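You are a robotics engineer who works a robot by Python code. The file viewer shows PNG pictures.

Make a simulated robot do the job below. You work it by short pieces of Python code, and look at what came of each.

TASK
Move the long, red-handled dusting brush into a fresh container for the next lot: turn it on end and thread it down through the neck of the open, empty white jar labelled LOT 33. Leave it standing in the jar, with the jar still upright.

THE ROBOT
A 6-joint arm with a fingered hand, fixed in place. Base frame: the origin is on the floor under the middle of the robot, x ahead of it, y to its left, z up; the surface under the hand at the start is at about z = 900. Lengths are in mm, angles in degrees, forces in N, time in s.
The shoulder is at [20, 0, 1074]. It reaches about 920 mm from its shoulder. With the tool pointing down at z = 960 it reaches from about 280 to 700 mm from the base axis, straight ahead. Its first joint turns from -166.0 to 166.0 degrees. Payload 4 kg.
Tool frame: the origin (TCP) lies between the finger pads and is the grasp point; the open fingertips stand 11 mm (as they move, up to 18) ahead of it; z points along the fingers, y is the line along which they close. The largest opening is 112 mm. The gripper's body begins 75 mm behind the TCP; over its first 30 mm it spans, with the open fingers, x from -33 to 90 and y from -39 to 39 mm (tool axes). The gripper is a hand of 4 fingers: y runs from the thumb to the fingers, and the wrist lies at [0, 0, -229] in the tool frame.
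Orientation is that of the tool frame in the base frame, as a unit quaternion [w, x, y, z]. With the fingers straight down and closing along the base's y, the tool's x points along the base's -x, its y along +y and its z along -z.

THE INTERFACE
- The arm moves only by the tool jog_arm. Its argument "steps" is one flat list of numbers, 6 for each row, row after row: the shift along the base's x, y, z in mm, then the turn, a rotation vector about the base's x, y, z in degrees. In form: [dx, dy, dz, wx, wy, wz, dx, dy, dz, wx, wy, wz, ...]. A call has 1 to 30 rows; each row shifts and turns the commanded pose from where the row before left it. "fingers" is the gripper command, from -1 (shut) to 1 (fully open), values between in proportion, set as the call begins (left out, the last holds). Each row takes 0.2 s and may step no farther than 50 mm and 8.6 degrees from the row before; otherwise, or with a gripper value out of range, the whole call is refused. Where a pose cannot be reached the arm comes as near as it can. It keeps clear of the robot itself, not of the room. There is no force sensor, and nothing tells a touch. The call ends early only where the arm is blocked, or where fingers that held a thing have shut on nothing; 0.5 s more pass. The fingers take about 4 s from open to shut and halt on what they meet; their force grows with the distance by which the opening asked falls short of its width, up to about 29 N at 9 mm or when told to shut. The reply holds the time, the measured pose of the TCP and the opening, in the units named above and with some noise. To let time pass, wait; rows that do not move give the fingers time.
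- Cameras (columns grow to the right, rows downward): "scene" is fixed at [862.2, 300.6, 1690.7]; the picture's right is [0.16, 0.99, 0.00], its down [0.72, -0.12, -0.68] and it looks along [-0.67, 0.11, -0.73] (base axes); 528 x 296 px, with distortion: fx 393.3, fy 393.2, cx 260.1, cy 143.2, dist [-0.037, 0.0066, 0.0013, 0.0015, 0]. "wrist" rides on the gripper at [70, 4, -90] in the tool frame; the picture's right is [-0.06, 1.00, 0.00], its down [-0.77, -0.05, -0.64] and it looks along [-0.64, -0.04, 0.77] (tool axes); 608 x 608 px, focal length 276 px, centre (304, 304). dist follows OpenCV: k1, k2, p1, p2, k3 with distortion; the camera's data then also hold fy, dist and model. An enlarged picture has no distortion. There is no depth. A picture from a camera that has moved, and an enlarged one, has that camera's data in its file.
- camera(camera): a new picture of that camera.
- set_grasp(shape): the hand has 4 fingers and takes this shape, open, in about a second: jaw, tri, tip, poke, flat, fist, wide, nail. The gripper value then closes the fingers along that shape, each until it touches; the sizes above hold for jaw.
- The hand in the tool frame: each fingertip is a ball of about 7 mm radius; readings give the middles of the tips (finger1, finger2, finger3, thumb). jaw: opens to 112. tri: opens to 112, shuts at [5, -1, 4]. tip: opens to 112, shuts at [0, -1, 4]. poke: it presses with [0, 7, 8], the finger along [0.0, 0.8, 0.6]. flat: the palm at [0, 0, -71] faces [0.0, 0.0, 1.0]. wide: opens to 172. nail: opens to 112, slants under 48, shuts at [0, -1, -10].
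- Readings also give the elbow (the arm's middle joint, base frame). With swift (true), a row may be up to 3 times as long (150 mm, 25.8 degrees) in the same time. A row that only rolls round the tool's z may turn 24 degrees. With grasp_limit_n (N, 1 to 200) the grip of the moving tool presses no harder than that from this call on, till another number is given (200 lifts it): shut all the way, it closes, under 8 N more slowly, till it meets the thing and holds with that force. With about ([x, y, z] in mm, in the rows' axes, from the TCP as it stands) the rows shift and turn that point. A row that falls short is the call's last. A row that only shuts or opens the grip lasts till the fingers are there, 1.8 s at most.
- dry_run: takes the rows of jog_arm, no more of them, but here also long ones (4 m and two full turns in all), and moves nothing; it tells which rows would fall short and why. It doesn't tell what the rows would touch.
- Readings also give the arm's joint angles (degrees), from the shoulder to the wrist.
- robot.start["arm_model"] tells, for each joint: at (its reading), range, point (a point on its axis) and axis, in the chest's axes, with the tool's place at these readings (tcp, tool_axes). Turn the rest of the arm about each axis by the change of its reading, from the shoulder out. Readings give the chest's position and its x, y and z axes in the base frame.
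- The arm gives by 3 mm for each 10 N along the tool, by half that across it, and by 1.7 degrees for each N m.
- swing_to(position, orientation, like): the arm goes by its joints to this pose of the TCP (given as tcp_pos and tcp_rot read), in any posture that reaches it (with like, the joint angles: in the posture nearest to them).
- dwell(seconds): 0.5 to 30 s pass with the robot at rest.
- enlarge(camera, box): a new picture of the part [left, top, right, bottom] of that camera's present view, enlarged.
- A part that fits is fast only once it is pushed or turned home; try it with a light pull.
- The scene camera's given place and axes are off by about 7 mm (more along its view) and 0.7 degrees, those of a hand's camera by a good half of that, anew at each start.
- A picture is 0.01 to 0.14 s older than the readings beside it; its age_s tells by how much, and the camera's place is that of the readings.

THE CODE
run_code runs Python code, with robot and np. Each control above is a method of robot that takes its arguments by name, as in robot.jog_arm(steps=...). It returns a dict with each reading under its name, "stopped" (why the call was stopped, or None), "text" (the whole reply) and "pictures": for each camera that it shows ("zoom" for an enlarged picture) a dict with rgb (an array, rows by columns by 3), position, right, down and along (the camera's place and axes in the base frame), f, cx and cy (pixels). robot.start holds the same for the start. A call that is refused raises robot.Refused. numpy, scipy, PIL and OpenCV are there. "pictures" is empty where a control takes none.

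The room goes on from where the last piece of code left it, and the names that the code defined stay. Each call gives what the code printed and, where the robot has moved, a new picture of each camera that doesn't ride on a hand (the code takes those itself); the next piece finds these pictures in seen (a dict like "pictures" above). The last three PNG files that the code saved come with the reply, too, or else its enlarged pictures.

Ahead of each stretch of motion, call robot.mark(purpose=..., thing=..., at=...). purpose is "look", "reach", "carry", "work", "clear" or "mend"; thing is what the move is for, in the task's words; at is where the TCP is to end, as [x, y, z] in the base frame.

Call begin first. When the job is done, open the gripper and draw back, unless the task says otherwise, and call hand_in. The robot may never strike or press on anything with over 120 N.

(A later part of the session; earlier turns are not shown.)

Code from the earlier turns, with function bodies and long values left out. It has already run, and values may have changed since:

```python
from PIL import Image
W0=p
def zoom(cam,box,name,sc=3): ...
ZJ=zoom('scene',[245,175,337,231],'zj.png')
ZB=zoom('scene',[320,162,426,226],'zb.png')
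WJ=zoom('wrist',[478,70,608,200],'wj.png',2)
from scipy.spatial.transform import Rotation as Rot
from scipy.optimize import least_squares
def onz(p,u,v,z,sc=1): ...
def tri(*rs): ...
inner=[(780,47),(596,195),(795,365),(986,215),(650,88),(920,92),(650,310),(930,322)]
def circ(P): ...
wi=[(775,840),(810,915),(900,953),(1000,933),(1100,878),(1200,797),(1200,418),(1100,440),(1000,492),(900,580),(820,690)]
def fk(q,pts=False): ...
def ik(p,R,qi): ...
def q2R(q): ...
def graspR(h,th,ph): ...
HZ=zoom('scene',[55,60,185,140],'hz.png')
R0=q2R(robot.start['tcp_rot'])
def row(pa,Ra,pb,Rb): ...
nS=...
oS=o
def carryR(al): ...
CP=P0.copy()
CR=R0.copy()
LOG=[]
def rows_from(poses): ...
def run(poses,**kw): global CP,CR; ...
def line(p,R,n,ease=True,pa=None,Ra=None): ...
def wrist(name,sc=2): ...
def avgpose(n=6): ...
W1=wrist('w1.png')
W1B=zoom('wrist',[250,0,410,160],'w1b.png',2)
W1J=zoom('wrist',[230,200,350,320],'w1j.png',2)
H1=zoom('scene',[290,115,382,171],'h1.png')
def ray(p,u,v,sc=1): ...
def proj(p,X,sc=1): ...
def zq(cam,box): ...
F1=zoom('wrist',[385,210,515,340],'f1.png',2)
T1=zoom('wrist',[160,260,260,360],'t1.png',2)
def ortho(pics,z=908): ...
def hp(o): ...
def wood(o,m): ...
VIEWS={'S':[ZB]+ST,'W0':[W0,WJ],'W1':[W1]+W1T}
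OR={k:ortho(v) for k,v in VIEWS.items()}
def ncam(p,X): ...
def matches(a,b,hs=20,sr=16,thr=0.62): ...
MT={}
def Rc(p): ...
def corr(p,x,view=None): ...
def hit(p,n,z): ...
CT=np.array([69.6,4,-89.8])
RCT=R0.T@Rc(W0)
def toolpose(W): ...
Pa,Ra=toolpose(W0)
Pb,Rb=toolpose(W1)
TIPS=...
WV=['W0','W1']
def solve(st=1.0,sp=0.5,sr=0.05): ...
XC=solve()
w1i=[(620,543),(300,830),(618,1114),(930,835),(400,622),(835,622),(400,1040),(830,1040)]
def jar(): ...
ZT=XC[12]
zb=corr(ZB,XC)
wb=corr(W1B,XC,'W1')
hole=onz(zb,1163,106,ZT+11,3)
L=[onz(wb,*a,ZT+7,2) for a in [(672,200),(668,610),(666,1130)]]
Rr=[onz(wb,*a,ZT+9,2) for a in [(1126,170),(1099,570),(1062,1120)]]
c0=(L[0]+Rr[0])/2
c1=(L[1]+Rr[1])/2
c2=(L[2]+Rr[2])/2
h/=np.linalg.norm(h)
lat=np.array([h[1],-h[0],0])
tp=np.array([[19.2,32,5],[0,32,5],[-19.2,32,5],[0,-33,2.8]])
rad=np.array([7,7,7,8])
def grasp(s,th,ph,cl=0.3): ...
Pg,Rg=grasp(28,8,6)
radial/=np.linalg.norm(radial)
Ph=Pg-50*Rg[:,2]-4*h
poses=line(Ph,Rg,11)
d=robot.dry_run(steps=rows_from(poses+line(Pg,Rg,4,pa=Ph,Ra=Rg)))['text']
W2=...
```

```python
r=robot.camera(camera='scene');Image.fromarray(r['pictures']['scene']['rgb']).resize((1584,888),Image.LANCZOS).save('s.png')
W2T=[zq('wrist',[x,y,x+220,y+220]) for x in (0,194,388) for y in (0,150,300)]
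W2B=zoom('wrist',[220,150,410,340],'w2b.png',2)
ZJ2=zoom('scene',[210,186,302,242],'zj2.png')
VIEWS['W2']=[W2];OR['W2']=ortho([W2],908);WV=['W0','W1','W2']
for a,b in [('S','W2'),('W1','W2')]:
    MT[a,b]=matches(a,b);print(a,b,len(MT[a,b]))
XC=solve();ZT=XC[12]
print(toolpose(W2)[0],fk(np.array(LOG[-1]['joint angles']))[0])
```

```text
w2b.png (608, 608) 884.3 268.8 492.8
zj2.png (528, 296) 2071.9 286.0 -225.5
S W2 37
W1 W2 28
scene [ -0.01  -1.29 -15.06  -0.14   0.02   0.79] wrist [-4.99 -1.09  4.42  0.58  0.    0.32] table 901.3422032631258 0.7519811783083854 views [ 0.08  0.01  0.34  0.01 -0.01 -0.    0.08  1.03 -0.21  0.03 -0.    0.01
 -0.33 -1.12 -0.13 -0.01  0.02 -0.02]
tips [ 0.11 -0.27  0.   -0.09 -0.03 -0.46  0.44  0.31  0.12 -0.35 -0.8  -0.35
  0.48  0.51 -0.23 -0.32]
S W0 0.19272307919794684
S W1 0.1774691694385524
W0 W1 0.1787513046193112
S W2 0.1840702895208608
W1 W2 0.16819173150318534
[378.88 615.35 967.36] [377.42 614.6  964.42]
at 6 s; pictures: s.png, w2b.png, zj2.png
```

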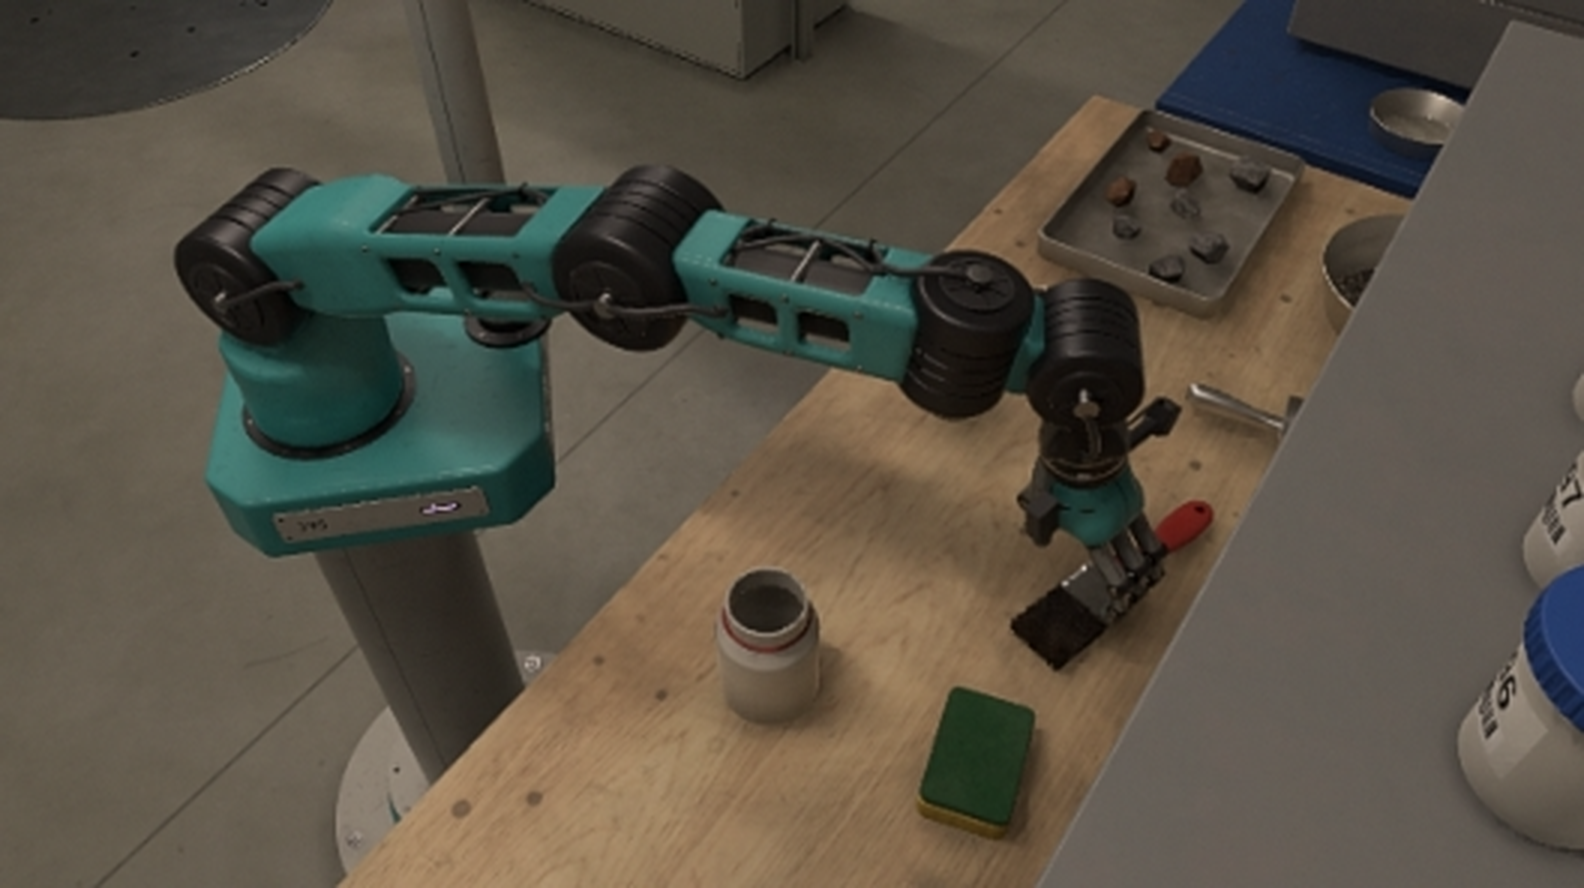

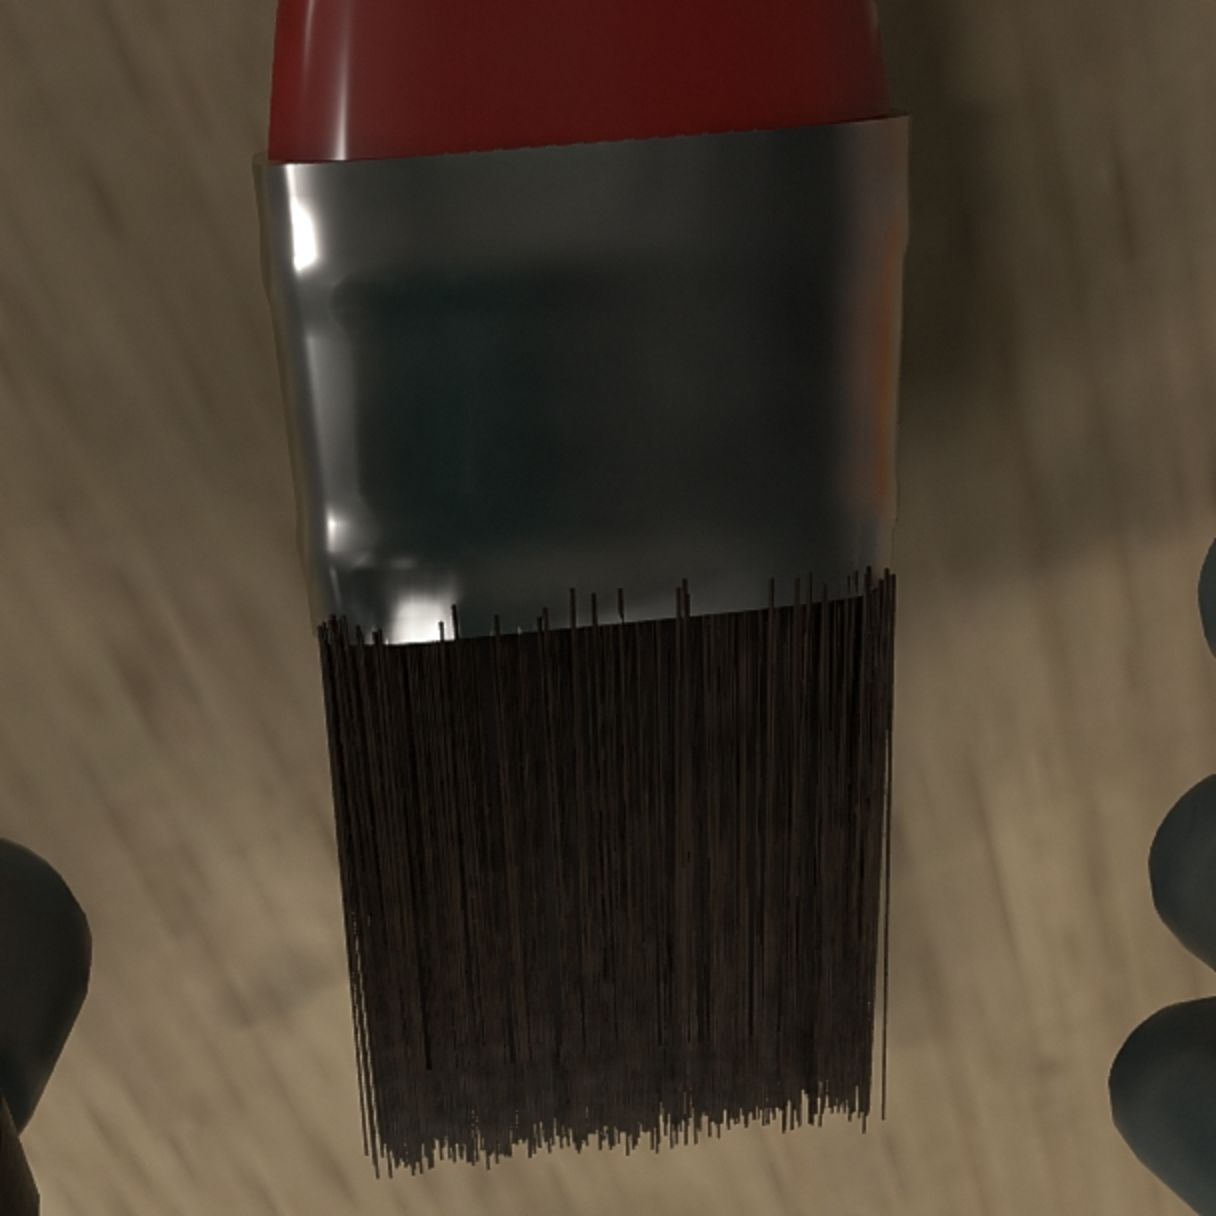

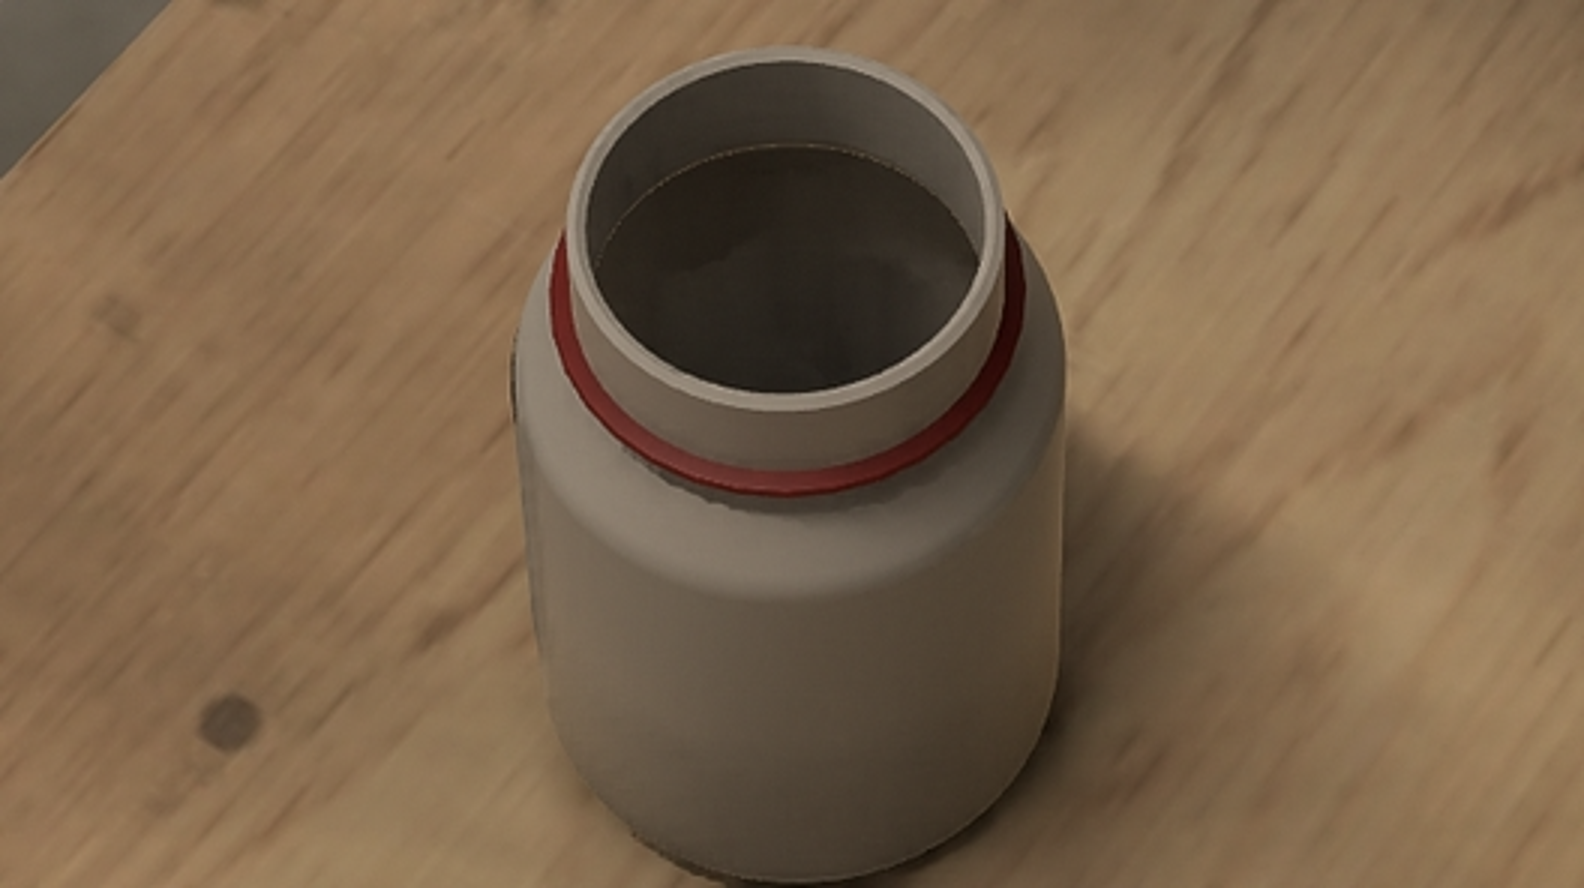

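```python
XC=solve(sp=1.0,sr=0.08);ZT=XC[12]
for z in (1013,1014,1015):
    print(z,circ(np.array([onz(corr(ZJ,XC),*a,z,3) for a in inner]))[:2],circ(np.array([onz(corr(WJ,XC,'W0'),*a,z,2) for a in wi]))[:2],circ(np.array([onz(corr(W1J,XC,'W1'),*a,z,2) for a in w1i]))[:2])
in2=[(790,60),(586,226),(783,393),(984,226),(650,104),(925,107),(640,340),(925,343)]
print('new jar',circ(np.array([onz(corr(ZJ2,XC),*a,1013.6,3) for a in in2])))
zb=corr(ZB,XC);w2=corr(W2B,XC,'W2');w1=corr(W1B,XC,'W1')
print(tri(ray(zb,655,550,3),ray(w1,950,553,2),ray(w2,685,579,2)),tri(ray(w1,873,553,2),ray(w2,573,588,2)),tri(ray(w1,790,561,2),ray(w2,454,605,2)))
for z in (11,13,15,17):
    print(z,[(onz(p,*a,ZT+z,sc)-c0)@h for p,a,sc in((zb,(765,432),3),(w1,(900,166),2),(w2,(580,143),2))])
P2=toolpose(W2)[0]+XC[25:28];off=CP-P2;print('off',off)
L=[onz(w2,*a,ZT+9,2) for a in [(253,155),(312,630),(372,1165)]];Rr=[onz(w2,*a,ZT+10,2) for a in [(911,116),(893,580),(872,1115)]]
for a,b in zip(L,Rr):print((a+b)/2,np.linalg.norm(a-b),((a+b)/2+off-c0)@h,((a+b)/2+off-c0)@lat)
print('table in cmd',ZT+off[2])
```

```text
scene [  0.86  -1.68 -14.53  -0.17  -0.05   0.75] wrist [-4.91 -1.07  4.55  0.55  0.02  0.25] table 901.6057151192254 0.9716808436889736 views [ 0.26  0.14  0.55  0.01  0.   -0.   -0.06  1.01 -0.31  0.03 -0.    0.01
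 -0.65 -1.64 -0.18 -0.    0.02 -0.02]
tips [ 0.1  -0.3  -0.04 -0.1  -0.1  -0.46  0.28  0.19  0.28 -0.28 -0.7  -0.17
  0.3   0.49 -0.41 -0.42]
S W0 0.19566992402283745
S W1 0.18382159558967714
W0 W1 0.172494268474793
S W2 0.1840299302506878
W1 W2 0.17946737450020578
1013 (array([382.01, 444.26]), np.float64(53.33716608093289)) (array([383.17, 445.01]), np.float64(53.29325978788587)) (array([383.57, 443.61]), np.float64(53.752780876323506))
1014 (array([382.72, 444.05]), np.float64(53.259807995183905)) (array([382.94, 444.11]), np.float64(53.13387680977853)) (array([383.34, 444.01]), np.float64(53.50637295629956))
1015 (array([383.43, 443.84]), np.float64(53.18244990946699)) (array([382.71, 443.21]), np.float64(52.97449383166126)) (array([383.11, 444.42]), np.float64(53.25996503625433))
new jar (array([400.44, 363.69]), np.float64(53.11730056511625), array([ 0.  , -0.06,  0.15, -0.04,  0.17, -0.1 , -0.19,  0.06]))
(array([385.56, 625.29, 918.23]), [0.4, 0.1, 0.4]) (array([377.44, 621.01, 918.15]), [0.0, 0.0]) (array([368.92, 615.7 , 918.58]), [0.0, 0.0])
11 [np.float64(4.421112142180524), np.float64(1.8898970194335916), np.float64(0.014904968563592845)]
13 [np.float64(2.994762034181281), np.float64(1.325101752918501), np.float64(0.21571166414178508)]
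15 [np.float64(1.5684119261821068), np.float64(0.7603064864032837), np.float64(0.4165183597200059)]
17 [np.float64(0.14206181818279356), np.float64(0.1955112198880949), np.float64(0.6173250552982268)]
off [ 0.43  0.48 -0.9 ]
[363.85 651.74 911.11] 51.1467809926993 0.5756098555829001 1.1615322571934399
[382.48 619.11 911.11] 51.60525858046637 -36.99483739342068 0.807034136411255
[411.04 568.38 911.11] 52.9641310004151 -95.20732437714608 -0.0859889501426779
table in cmd 900.7049969672628
at 6 s; pictures: none, as the robot has not moved
```

```python
c0=c0+0.8*lat;ZT=900.9
Pg,Rg=grasp(28,8,6,0.4);print(Pg)
poses=line(Pg,Rg,5)
d=robot.dry_run(steps=rows_from(poses))['text'];print(d)
if d.startswith('every'):
    robot.mark(purpose='reach',thing='red-handled dusting brush',at=[float(v) for v in Pg])
    r=run(poses)
    if np.linalg.norm(np.array(r['tcp_pos'])-Pg)<4 and not r['stopped']:
        r=run([(CP,CR)],fingers=-1,grasp_limit_n=16)
    W3=wrist('w3.png')
    H3=zoom('scene',[320,162,426,226],'h3.png')
```

```text
[378.29 626.67 915.51]
every row is in reach
fingertips at the last pose, as now bent (base frame): [[404.0, 664.0, 917.0], [413.0, 648.0, 914.0], [423.0, 632.0, 912.0], [342.0, 606.0, 908.0]]
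time: 7.1
tcp_pos: [378.9, 627.3, 916.7]
tcp_rot: [-0.034, 0.494, 0.865, 0.08]
opening: 67.4
shape: jaw
fingertips: [[19.1, 41.2, 4.7], [0.3, 41.0, 5.1], [-19.2, 40.9, 4.6], [0.2, -41.9, 3.5]]
joint angles: [-57.0, 75.9, 0.0, 19.5, -17.5, 75.1, 43.7]
elbow: [229.0, 322.7, 1136.1]
joints allow a turn about the tool's z of: [130.0, -220.0]
chest position: [-0.5, 0.0, 1073.8]
chest axes: [[1.0, 0.0, 0.0], [0.0, 1.0, 0.0001], [0.0, -0.0001, 1.0]]
cmd [378.29 626.67 915.51] err [0.61 0.63 1.19] [-0.02 -0.03 -0.14]
time: 9.1
tcp_pos: [377.9, 626.9, 916.0]
tcp_rot: [-0.035, 0.494, 0.865, 0.079]
opening: 44.8
shape: jaw
fingertips: [[19.3, 25.3, 4.4], [-0.4, 25.5, 3.8], [-19.2, 22.5, 5.3], [0.0, -35.8, 3.0]]
joint angles: [-56.9, 76.0, 0.0, 19.5, -17.9, 75.1, 44.0]
elbow: [235.4, 326.2, 1132.7]
joints allow a turn about the tool's z of: [130.0, -220.0]
chest position: [-0.6, 0.0, 1073.8]
chest axes: [[1.0, 0.0, 0.0001], [0.0, 1.0, 0.0001], [-0.0001, -0.0001, 1.0]]
cmd [378.29 626.67 915.51] err [-0.39  0.23  0.49] [-0.06  0.13 -0.13]
h3.png (528, 296) 1810.2 -257.8 -86.8
at 9 s; pictures: scene, w3.png, h3.png
```

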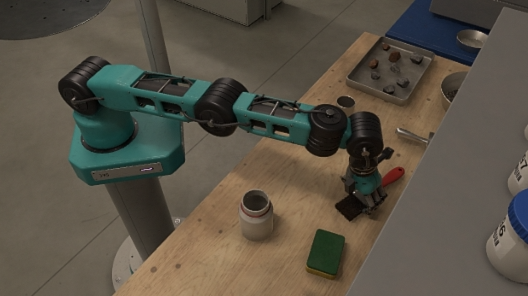

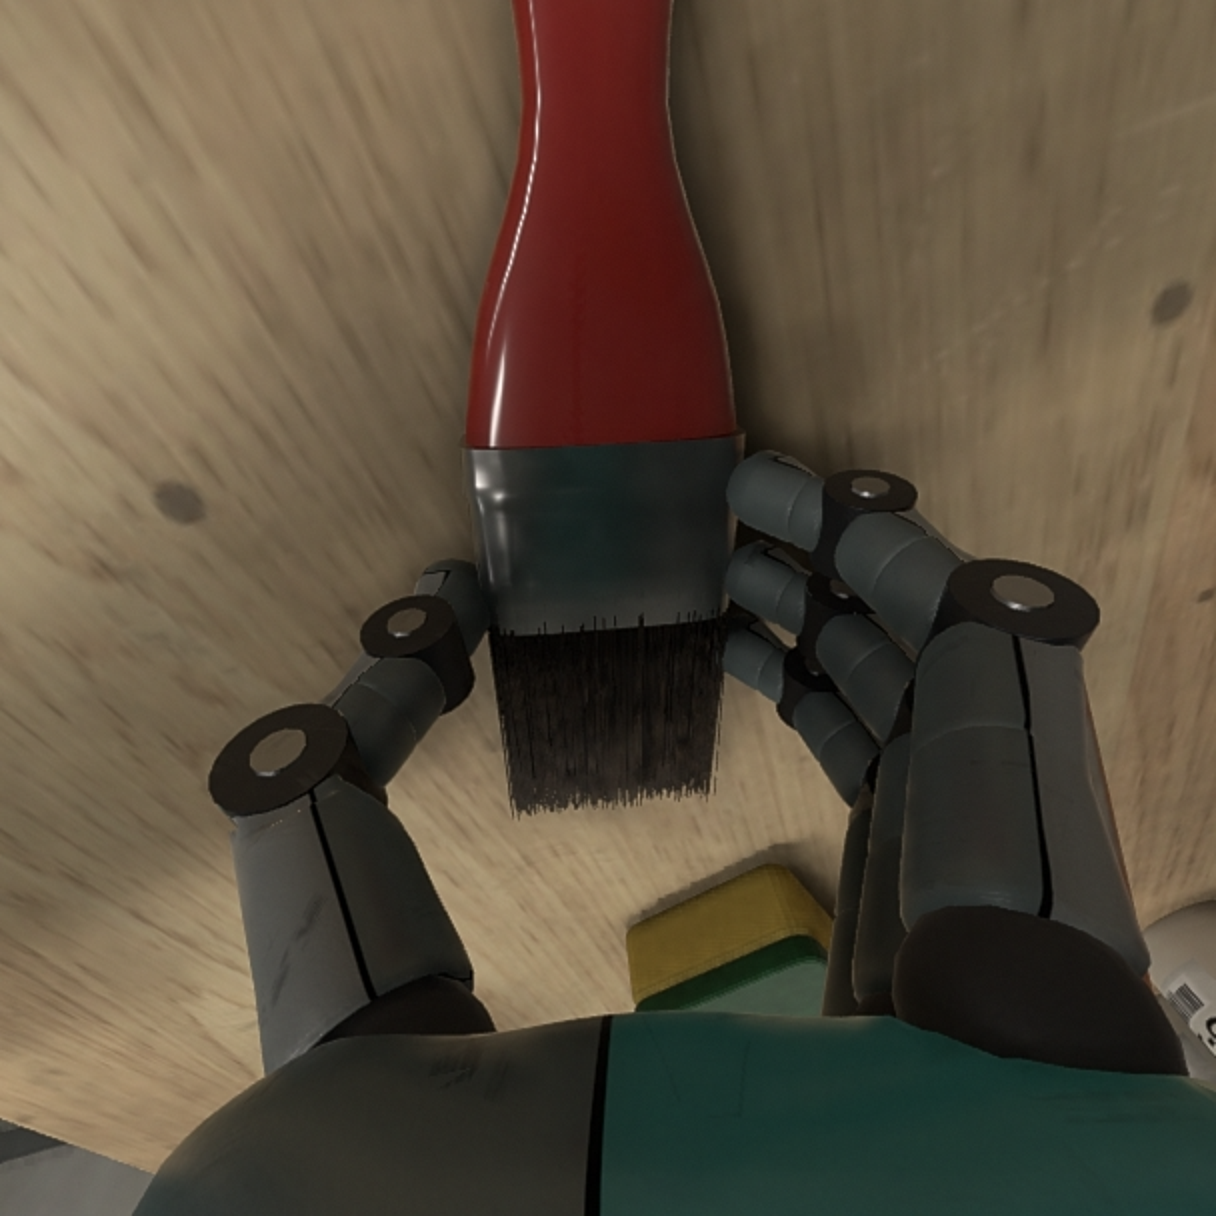

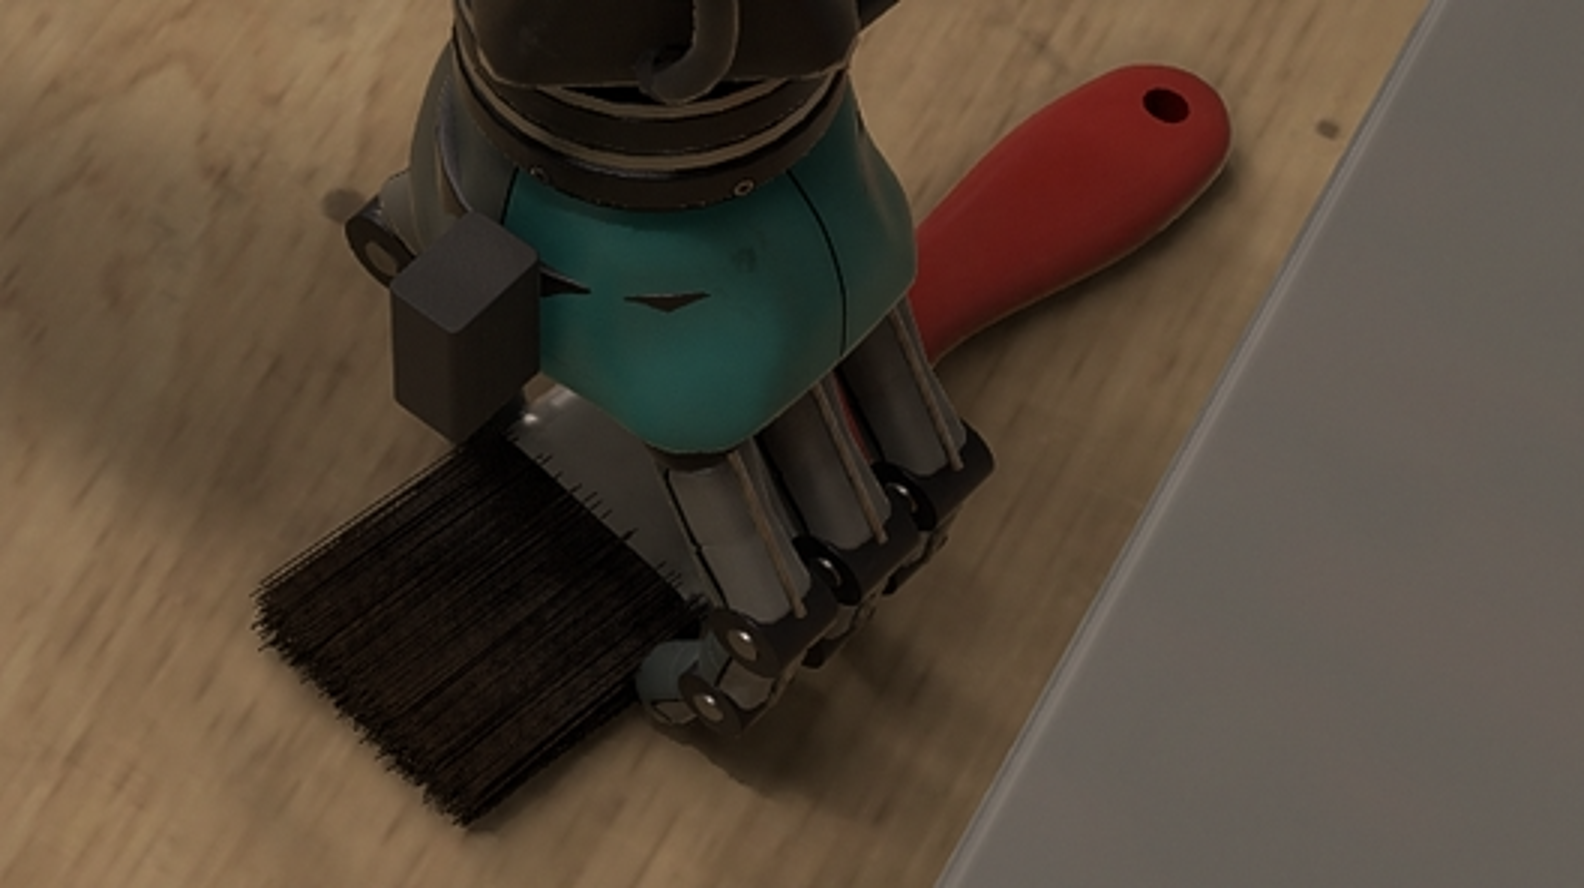

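```python
JAR=np.array([400.7,363.6,1014.])
for al in (-20,-10,0,10,20,30):
    R=carryR(al)@Rg
    for z in (1200,1062):
        q,e=ik(np.array([JAR[0],JAR[1],z])-5*R[:,2],R,[-65,40,0,110,50,-30,-50])
        print(al,z,q,round(e,1),fk(q,True)[2][4:6].round().tolist())
Pl=Pg+[0,0,60]-22*radial
poses=line(Pl,Rg,5)
d=robot.dry_run(steps=rows_from(poses))['text'];print(d)
if d.startswith('every'):
    robot.mark(purpose='carry',thing='red-handled dusting brush',at=[float(v) for v in Pl])
    r=run(poses)
    W4=wrist('w4.png')
    H4=zoom('scene',[315,140,425,210],'h4.png')
```

```text
-20 1200 [-79.11  33.37   0.   102.26  84.     7.62 -43.59] 8.8 [[101.0, 420.0, 1244.0], [178.0, 411.0, 1238.0]]
-20 1062 [-79.51  49.73   0.   108.59  83.83   6.2  -21.1 ] 0.0 [[100.0, 431.0, 1102.0], [176.0, 420.0, 1095.0]]
-10 1200 [-79.24  29.3    0.   111.84  79.55  -0.19 -39.34] 0.0 [[93.0, 385.0, 1244.0], [170.0, 380.0, 1233.0]]
-10 1062 [-79.28  46.39   0.   119.47  80.57  -4.49 -14.98] 0.0 [[94.0, 391.0, 1107.0], [170.0, 380.0, 1095.0]]
0 1200 [-77.59  23.96   0.   121.14  72.68 -10.18 -37.75] 0.0 [[95.0, 342.0, 1252.0], [170.0, 339.0, 1233.0]]
0 1062 [-77.94  44.21   0.   128.87  79.46 -16.73  -9.76] 0.0 [[96.0, 354.0, 1109.0], [170.0, 339.0, 1095.0]]
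10 1200 [-74.11  18.99   0.   128.42  64.62 -21.46 -39.76] 0.0 [[106.0, 302.0, 1261.0], [178.0, 300.0, 1233.0]]
10 1062 [-75.24  43.33   0.   136.86  80.82 -30.46  -4.52] 0.0 [[104.0, 319.0, 1107.0], [178.0, 300.0, 1095.0]]
20 1200 [-67.89  14.09   0.   133.48  52.21 -33.2  -47.66] 0.0 [[126.0, 262.0, 1273.0], [193.0, 262.0, 1233.0]]
20 1062 [-70.84  43.15   0.   142.92  84.   -45.36   0.  ] 2.1 [[120.0, 289.0, 1105.0], [193.0, 263.0, 1097.0]]
30 1200 [-56.8    9.28   0.   136.03  28.74 -43.   -66.47] 0.0 [[161.0, 216.0, 1288.0], [213.0, 227.0, 1233.0]]
30 1062 [-64.47  41.84   0.   145.99  84.   -61.66  -1.56] 6.9 [[146.0, 265.0, 1112.0], [216.0, 230.0, 1104.0]]
every row is in reach
fingertips at the last pose, as now bent (base frame): [[379.0, 637.0, 976.0], [389.0, 621.0, 974.0], [397.0, 604.0, 970.0], [336.0, 590.0, 968.0]]
time: 10.4
tcp_pos: [365.2, 606.3, 976.5]
tcp_rot: [-0.034, 0.494, 0.865, 0.08]
opening: 43.7
shape: jaw
fingertips: [[19.7, 23.6, 3.2], [-0.2, 26.0, 4.7], [-18.9, 24.2, 4.0], [0.2, -35.1, 2.8]]
joint angles: [-57.6, 62.3, 0.0, 38.8, -12.5, 69.6, 39.0]
elbow: [216.4, 304.3, 1222.3]
joints allow a turn about the tool's z of: [130.0, -210.0]
chest position: [-0.5, 0.1, 1073.8]
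chest axes: [[1.0, 0.0, 0.0], [0.0, 1.0, 0.0], [0.0, 0.0, 1.0]]
cmd [367.38 607.57 975.51] err [-2.18 -1.27  0.99] [-0.02 -0.03 -0.14]
h4.png (528, 296) 1654.0 -200.2 13.9
at 10 s; pictures: scene, w4.png, h4.png
```

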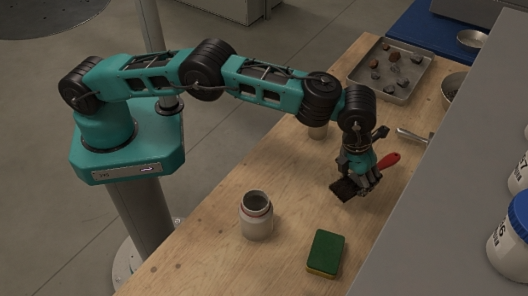

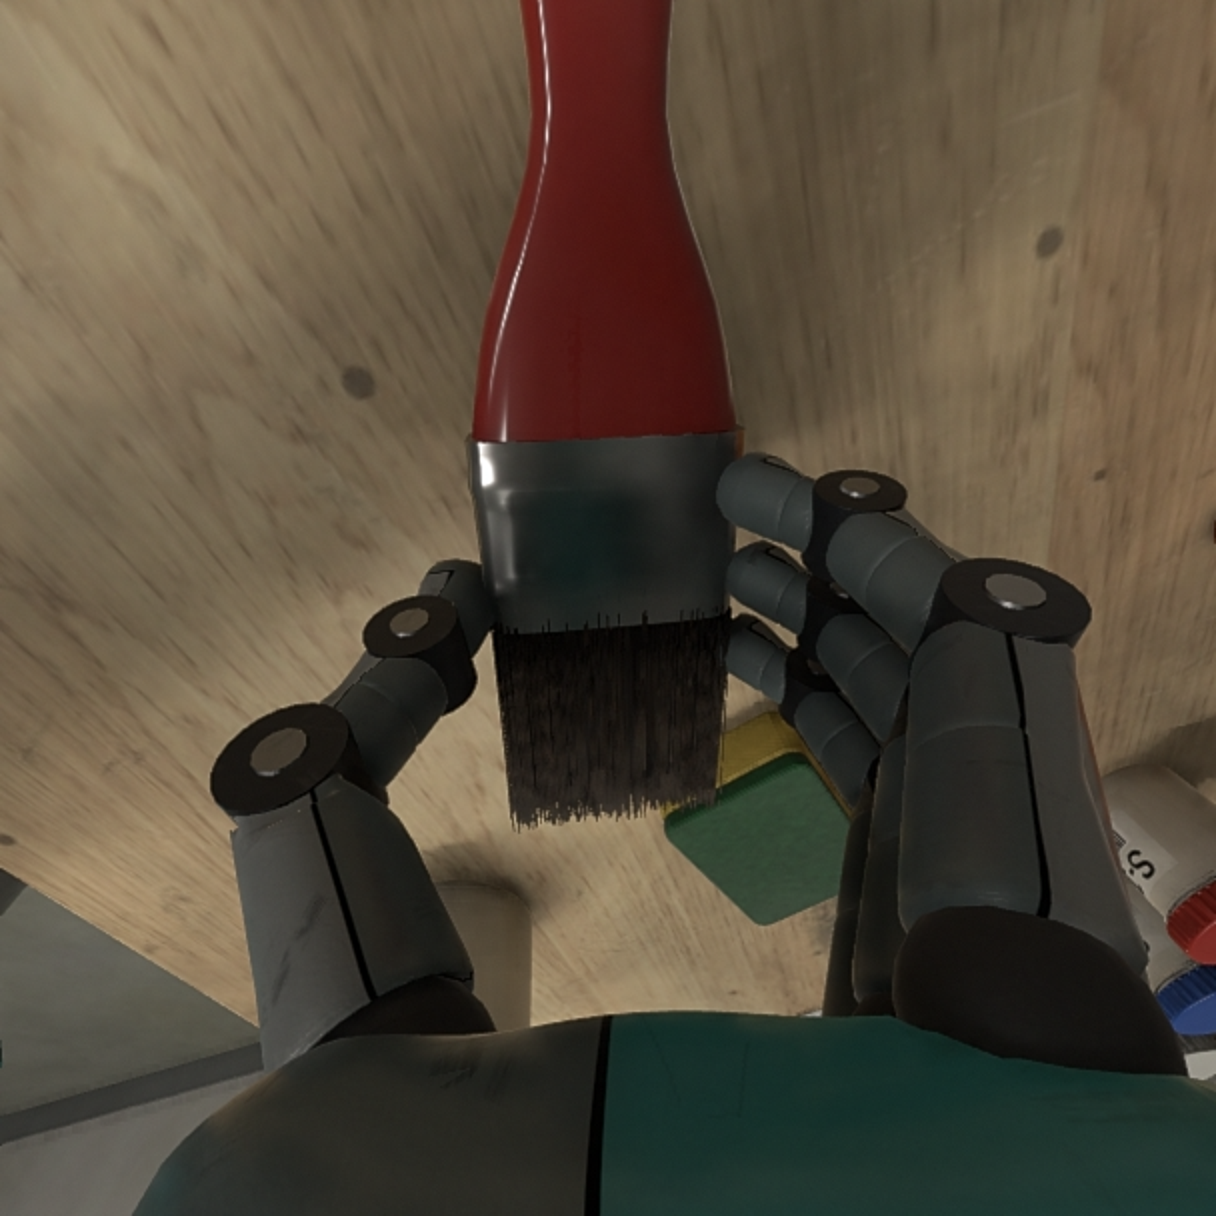

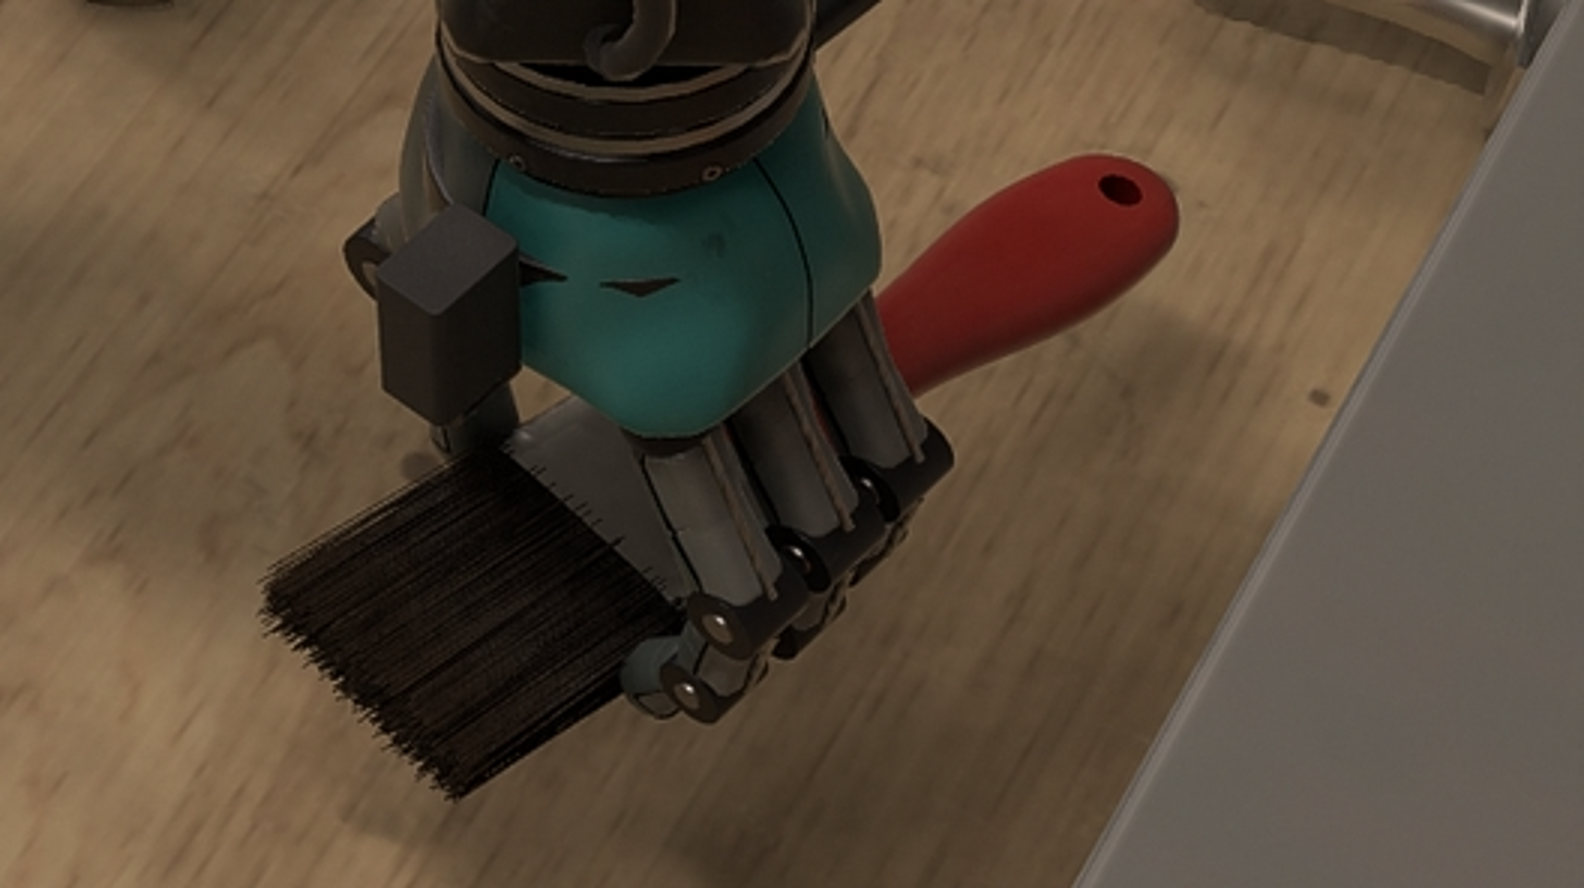

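```python
W4B=zoom('wrist',[195,205,415,425],'w4b.png',2)
print(tri(ray(w1,1063,1126,2),ray(w2,885,1120,2)))
```

```text
w4b.png (608, 608) 763.7 301.2 273.6
(array([433.66, 583.08, 914.66]), [0.1, 0.1])
at 10 s; pictures: w4b.png
```

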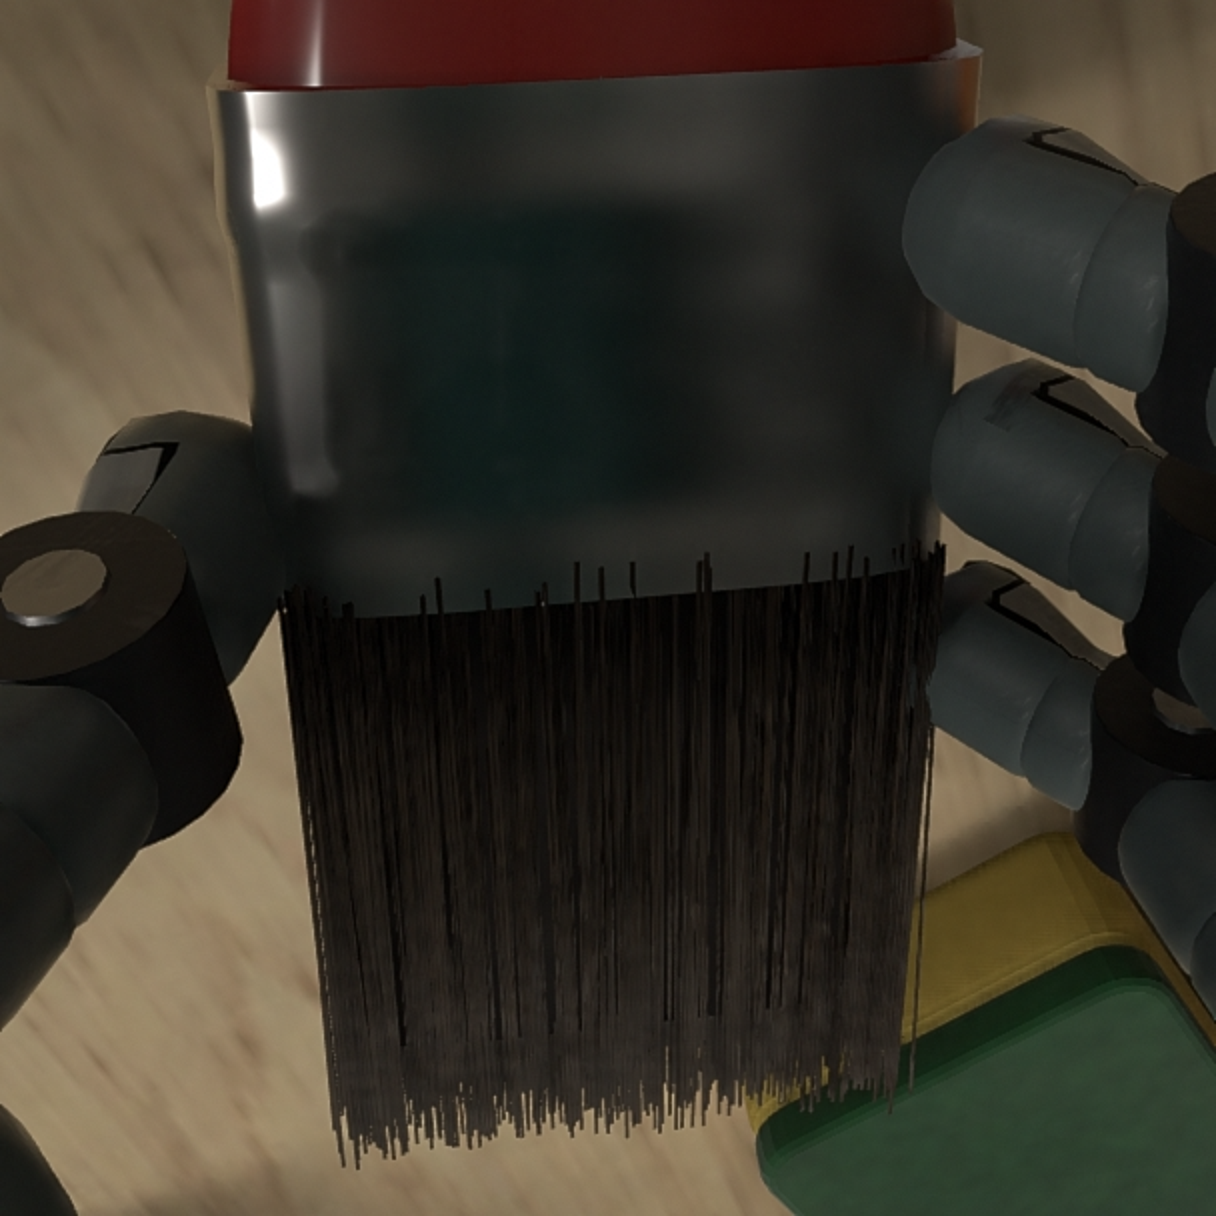

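```python
ZTc=XC[12]
holeW=onz(zb,1163,106,ZTc+13,3)
BO=np.array([363.85,651.74,ZTc+8]);hb=holeW-np.array([411.04,568.38,0]);hb[2]=0;hb/=np.linalg.norm(hb)
BR=np.c_[hb,np.cross([0,0,-1.],hb),[0,0,-1.]]   # x to handle, z away from palm
toB=lambda X:BR.T@(np.array(X)-BO)
FE={'b1':toB([385.56,625.29,918.23]),'b2':toB([377.44,621.01,918.15]),'b3':toB([368.92,615.7,918.4]),'b4':toB(onz(w2,810,573,918.2,2)),'sr':toB([433.66,583.08,914.66]),
    'sl':toB(onz(w2,378,1178,916,2)),'hole':toB(holeW),'fl':toB(onz(w2,253,155,ZTc+10,2)),'fr':toB(onz(w2,911,116,ZTc+11,2)),'end':toB(onz(zb,1203,82,ZTc+8,3))}
print(FE)
def fitbrush(obs,p0,R0_):
    def f(x):
        R=Rot.from_rotvec(x[3:],degrees=True).as_matrix()@R0_;r=[x[:3]/30,x[3:]/30]
        for p,n,uv,sc,sg in obs:
            X=p0+x[:3]+R@FE[n];r.append((proj(p,X,sc)[0]-uv)/sc/p['f']*((X-p['position'])@p['along'])/sg)
        return np.concatenate(r)
    s=least_squares(f,np.zeros(6));print('res',s.fun[6:]);return p0+s.x[:3],Rot.from_rotvec(s.x[3:],degrees=True).as_matrix()@R0_
def wcam(p,P,R):
    q=dict(p);M=R@RCT;q.update(position=P+R@CT,right=M[:,0],down=M[:,1],along=M[:,2]);return corr(q,XC)
def estpose(W):
    r=LOG[-1];a=[toolpose(W)[0],np.array(r['tcp_pos']),fk(np.array(r['joint angles']))[0]+[0,0,1],CP];print(np.array(a));return np.mean(a,0),toolpose(W)[1]
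P4,R4=estpose(W4)
w4=wcam(W4B,P4,R4);h4=corr(H4,XC)
ow=[(w4,n,uv,2,0.2) for n,uv in dict(b1=(707,552),b2=(577,562),b3=(437,578),b4=(851,546),sr=(912,1088),sl=(343,1167),fl=(206,86),fr=(984,53)).items()]
os_=[(h4,'hole',(1120,189),3,0.7),(h4,'b1',(625,538),3,0.7)]
for obs in (ow,ow+os_):
    pb,Rb_=fitbrush(obs,CP+BO-Pg,BR)
    TB=(R4.T@(pb-P4),R4.T@Rb_);print(TB[0],Rot.from_matrix(TB[1]).as_rotvec(degrees=True),'end in tool',TB[0]+TB[1]@FE['end'],'was',Rot.from_matrix(Rg.T@BR).as_rotvec(degrees=True))
def upright(al,zend,xy=None,lean=0):
    xy=JAR[:2] if xy is None else xy
    a=np.radians(al);z=np.array([np.cos(a),np.sin(a),0]);x=np.array([0,0,-1.]);Rb=np.c_[x,np.cross(z,x),z]
    R=Rb@TB[1].T;return np.array([xy[0],xy[1],zend])-R@(TB[0]+TB[1]@[FE['end'][0],0,0]),R
for al in (0,10,15,20,25,30):
    for ze in (1040,905):
        p,R=upright(al,ze);print(al,ze,p,ik(p,R,[-65,40,0,110,50,-30,-50]))
```

```text
{'b1': array([-33.74,   5.69,  -8.62]), 'b2': array([-33.42,  -3.49,  -8.54]), 'b3': array([-33.79, -13.52,  -8.79]), 'b4': array([-34.  ,  16.64,  -8.59]), 'sr': array([-94.28,  26.43,  -5.05]), 'sl': array([-93.6 , -26.22,  -6.39]), 'hole': array([116.66,  -0.5 ,  -5.  ]), 'fl': array([  0.48, -25.51,  -2.  ]), 'fr': array([-0.29, 25.28, -3.  ]), 'end': array([131.38,  -0.96,   0.  ])}
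[[366.18 607.48 977.61]
 [365.2  606.3  976.5 ]
 [364.98 607.35 976.05]
 [367.38 607.57 975.51]]
res [-0.83  1.71  0.67  0.37  0.85  1.16  0.17  0.38 -0.71  0.28  1.39 -0.42
  0.24 -3.15 -1.77 -0.32]
[28.17 -3.56 14.04] [  7.99 -11.85   3.18] end in tool [156.62   0.81  41.29] was [ 5.96 -8.02  0.86]
res [-0.99  1.75  0.49  0.42  0.66  1.22  0.05  0.41 -0.43  0.37  1.58 -0.47
 -0.06 -3.02 -1.96 -0.41  1.16  0.29  0.87  1.12]
[28.18 -3.62 14.01] [  7.9  -11.84   3.1 ] end in tool [156.64   0.61  41.24] was [ 5.96 -8.02  0.86]
0 1040 [ 392.26  367.26 1201.69] (array([-77.15,  21.02,   0.  , 120.09,  67.6 ,  -7.83, -44.94]), 5.542226497002783e-13)
0 905 [ 392.26  367.26 1066.69] (array([-77.58,  39.87,   0.  , 128.97,  73.65, -16.83, -18.04]), 3.501023891973901e-13)
10 1040 [ 391.75  365.74 1201.69] (array([-73.23,  15.72,   0.  , 127.12,  58.19, -18.37, -48.49]), 2.516581167061041e-13)
10 905 [ 391.75  365.74 1066.69] (array([-74.63,  38.05,   0.  , 136.56,  72.57, -30.76, -16.1 ]), 4.769972469271076e-13)
15 1040 [ 391.6   364.95 1201.69] (array([-70.22,  13.15,   0.  , 129.82,  51.99, -23.69, -52.28]), 2.952360802200136e-13)
15 905 [ 391.6   364.95 1066.69] (array([-72.52,  37.44,   0.  , 139.7 ,  72.24, -38.28, -15.79]), 3.876824619602298e-13)
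20 1040 [ 391.52  364.15 1201.69] (array([-66.25,  10.66,   0.  , 131.95,  44.08, -28.75, -57.9 ]), 2.6595596752801748e-11)
20 905 [ 391.52  364.15 1066.69] (array([-69.94,  36.92,   0.  , 142.29,  71.65, -46.13, -16.3 ]), 1.057154680495648e-12)
25 1040 [ 391.51  363.35 1201.69] (array([-61.08,   8.34,   0.  , 133.48,  33.78, -33.19, -65.77]), 3.128510009177335e-13)
25 905 [ 391.51  363.35 1066.69] (array([-66.78,  36.21,   0.  , 144.2 ,  69.74, -54.23, -18.75]), 2.7809845945515985e-13)
30 1040 [ 391.56  362.55 1201.69] (array([-54.51,   6.45,   0.  , 134.43,  20.63, -36.5 , -76.08]), 3.0319294305465774e-13)
30 905 [ 391.56  362.55 1066.69] (array([-62.5 ,  34.17,   0.  , 145.01,  61.72, -62.21, -28.11]), 2.1197636941350833e-13)
at 10 s; pictures: none, as the robot has not moved
```

```python
Pu,Ru=upright(15,1038)
w=Rot.from_matrix(Ru@CR.T).as_rotvec();n=24;poses=[];q=np.array(LOG[-1]['joint angles'])
v=np.minimum(np.minimum(np.arange(1,n+1)/5,np.arange(n,0,-1)/6),1);ss=np.cumsum(v)/v.sum()
for s in ss:
    p=CP+s*(Pu-CP);p[2]=CP[2]+(Pu[2]-CP[2])*(1-(1-s)**2.1);R=Rot.from_rotvec(s*w).as_matrix()@CR;poses.append((p,R))
    q,e=ik(p,R,q);en=p+R@(TB[0]+TB[1]@FE['end']);br=p+R@(TB[0]+TB[1]@[-95,0,0])
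    print(p.round(),en.round(),br.round(),round((en-oS)@nS),round((br-oS)@nS),q.round(),round(e,1))
print(np.degrees(np.linalg.norm(w)),robot.dry_run(steps=rows_from(poses+line(*upright(15,905),6,pa=Pu,Ra=Ru)))['text'])
```

```text
[368. 605. 980.] [288. 744. 959.] [395. 546. 977.] 46 115 [-58.  62.   0.  40. -10.  70.  36.] 0.0
[368. 600. 990.] [286. 737. 965.] [397. 541. 988.] 53 117 [-59.  60.   0.  42.  -5.  69.  31.] 0.0
[ 369.  593. 1004.] [283. 726. 972.] [ 400.  535. 1004.] 63 121 [-60.  57.   0.  45.   3.  68.  23.] 0.0
[ 370.  583. 1021.] [280. 712. 981.] [ 403.  527. 1025.] 76 125 [-62.  54.   0.  48.  12.  67.  13.] 0.0
[ 371.  570. 1042.] [278. 692. 991.] [ 407.  516. 1050.] 92 131 [-64.  51.   0.  50.  22.  66.   1.] 0.0
[ 372.  558. 1061.] [277. 673. 999.] [ 410.  506. 1074.] 107 137 [-66.  49.   0.  53.  31.  63.  -9.] 0.0
[ 374.  545. 1079.] [ 277.  653. 1006.] [ 413.  496. 1097.] 121 143 [-67.  46.   0.  56.  38.  60. -17.] 0.0
[ 375.  533. 1096.] [ 278.  633. 1012.] [ 416.  487. 1118.] 135 150 [-69.  43.   0.  60.  42.  56. -23.] 0.0
[ 376.  520. 1112.] [ 281.  612. 1017.] [ 417.  478. 1138.] 149 156 [-70.  40.   0.  64.  45.  52. -28.] 0.0
[ 377.  508. 1126.] [ 285.  591. 1022.] [ 419.  468. 1157.] 161 162 [-71.  38.   0.  69.  47.  47. -32.] 0.0
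[ 379.  496. 1139.] [ 290.  570. 1025.] [ 420.  459. 1174.] 173 169 [-72.  35.   0.  74.  48.  42. -35.] 0.0
[ 380.  483. 1150.] [ 296.  549. 1028.] [ 420.  450. 1190.] 184 176 [-72.  32.   0.  79.  49.  37. -37.] 0.0
[ 381.  471. 1160.] [ 304.  528. 1030.] [ 420.  442. 1204.] 194 183 [-73.  29.   0.  85.  50.  31. -40.] 0.0
[ 382.  458. 1170.] [ 312.  507. 1032.] [ 419.  433. 1217.] 203 191 [-74.  26.   0.  90.  50.  26. -42.] 0.0
[ 384.  446. 1177.] [ 322.  486. 1033.] [ 418.  424. 1228.] 211 198 [-74.  24.   0.  96.  50.  20. -43.] 0.0
[ 385.  433. 1184.] [ 332.  466. 1034.] [ 416.  415. 1238.] 219 206 [-74.  22.   0. 101.  51.  14. -45.] 0.0
[ 386.  421. 1189.] [ 343.  446. 1035.] [ 414.  406. 1246.] 225 215 [-74.  19.   0. 107.  51.   8. -46.] 0.0
[ 387.  408. 1194.] [ 355.  426. 1036.] [ 412.  397. 1253.] 231 223 [-74.  18.   0. 112.  51.   1. -48.] 0.0
[ 388.  396. 1197.] [ 368.  407. 1036.] [ 409.  388. 1258.] 236 232 [-73.  16.   0. 117.  51.  -6. -49.] 0.0
[ 390.  386. 1198.] [ 379.  392. 1037.] [ 406.  380. 1261.] 240 240 [-73.  15.   0. 122.  52. -11. -50.] 0.0
[ 390.  377. 1199.] [ 387.  380. 1037.] [ 404.  373. 1263.] 242 246 [-72.  14.   0. 125.  52. -16. -51.] 0.0
[ 391.  371. 1200.] [ 394.  371. 1038.] [ 402.  369. 1264.] 244 250 [-71.  14.   0. 128.  52. -20. -51.] 0.0
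[ 391.  367. 1200.] [ 399.  366. 1038.] [ 401.  365. 1264.] 245 254 [-71.  14.   0. 129.  52. -23. -52.] 0.0
[ 392.  365. 1200.] [ 401.  363. 1038.] [ 401.  364. 1264.] 245 255 [-70.  13.   0. 130.  52. -24. -52.] 0.0
111.6679333510752 every row is in reach
fingertips at the last pose, as now bent (base frame): [[382.0, 386.0, 1046.0], [385.0, 391.0, 1064.0], [388.0, 391.0, 1083.0], [407.0, 334.0, 1067.0]]
at 10 s; pictures: scene
```

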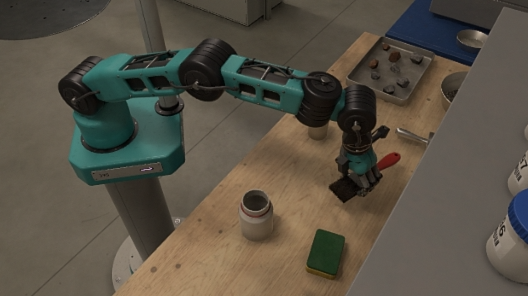

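```python
robot.mark(purpose='carry',thing='red-handled dusting brush',at=[float(v) for v in Pu])
r=run(poses)
W5=wrist('w5.png')
W5B=zoom('wrist',[195,205,415,425],'w5b.png',2)
H5=zoom('scene',[170,60,350,245],'h5.png')
H5E=zoom('scene',[200,150,312,220],'h5e.png')
```

```text
time: 15.6
tcp_pos: [391.7, 365.5, 1198.8]
tcp_rot: [0.619, -0.169, 0.759, 0.111]
opening: 43.8
shape: jaw
fingertips: [[19.7, 23.6, 3.2], [-0.2, 26.0, 4.7], [-18.9, 24.2, 4.0], [0.2, -35.1, 2.8]]
joint angles: [-70.4, 13.4, 0.0, 130.2, 52.2, -24.1, -51.7]
elbow: [58.4, 118.3, 1444.5]
joints allow a turn about the tool's z of: [220.0, -120.0]
chest position: [-0.5, 0.1, 1073.8]
chest axes: [[1.0, 0.0, 0.0], [0.0, 1.0, 0.0], [0.0, 0.0, 1.0]]
cmd [ 391.6   364.95 1199.69] err [ 0.1   0.55 -0.89] [-0.09  0.02  0.05]
w5b.png (608, 608) 763.7 301.2 273.6
h5.png (528, 296) 626.8 264.3 133.3
h5e.png (528, 296) 1660.1 281.4 -28.7
at 16 s; pictures: scene, w5b.png, h5.png, h5e.png
```

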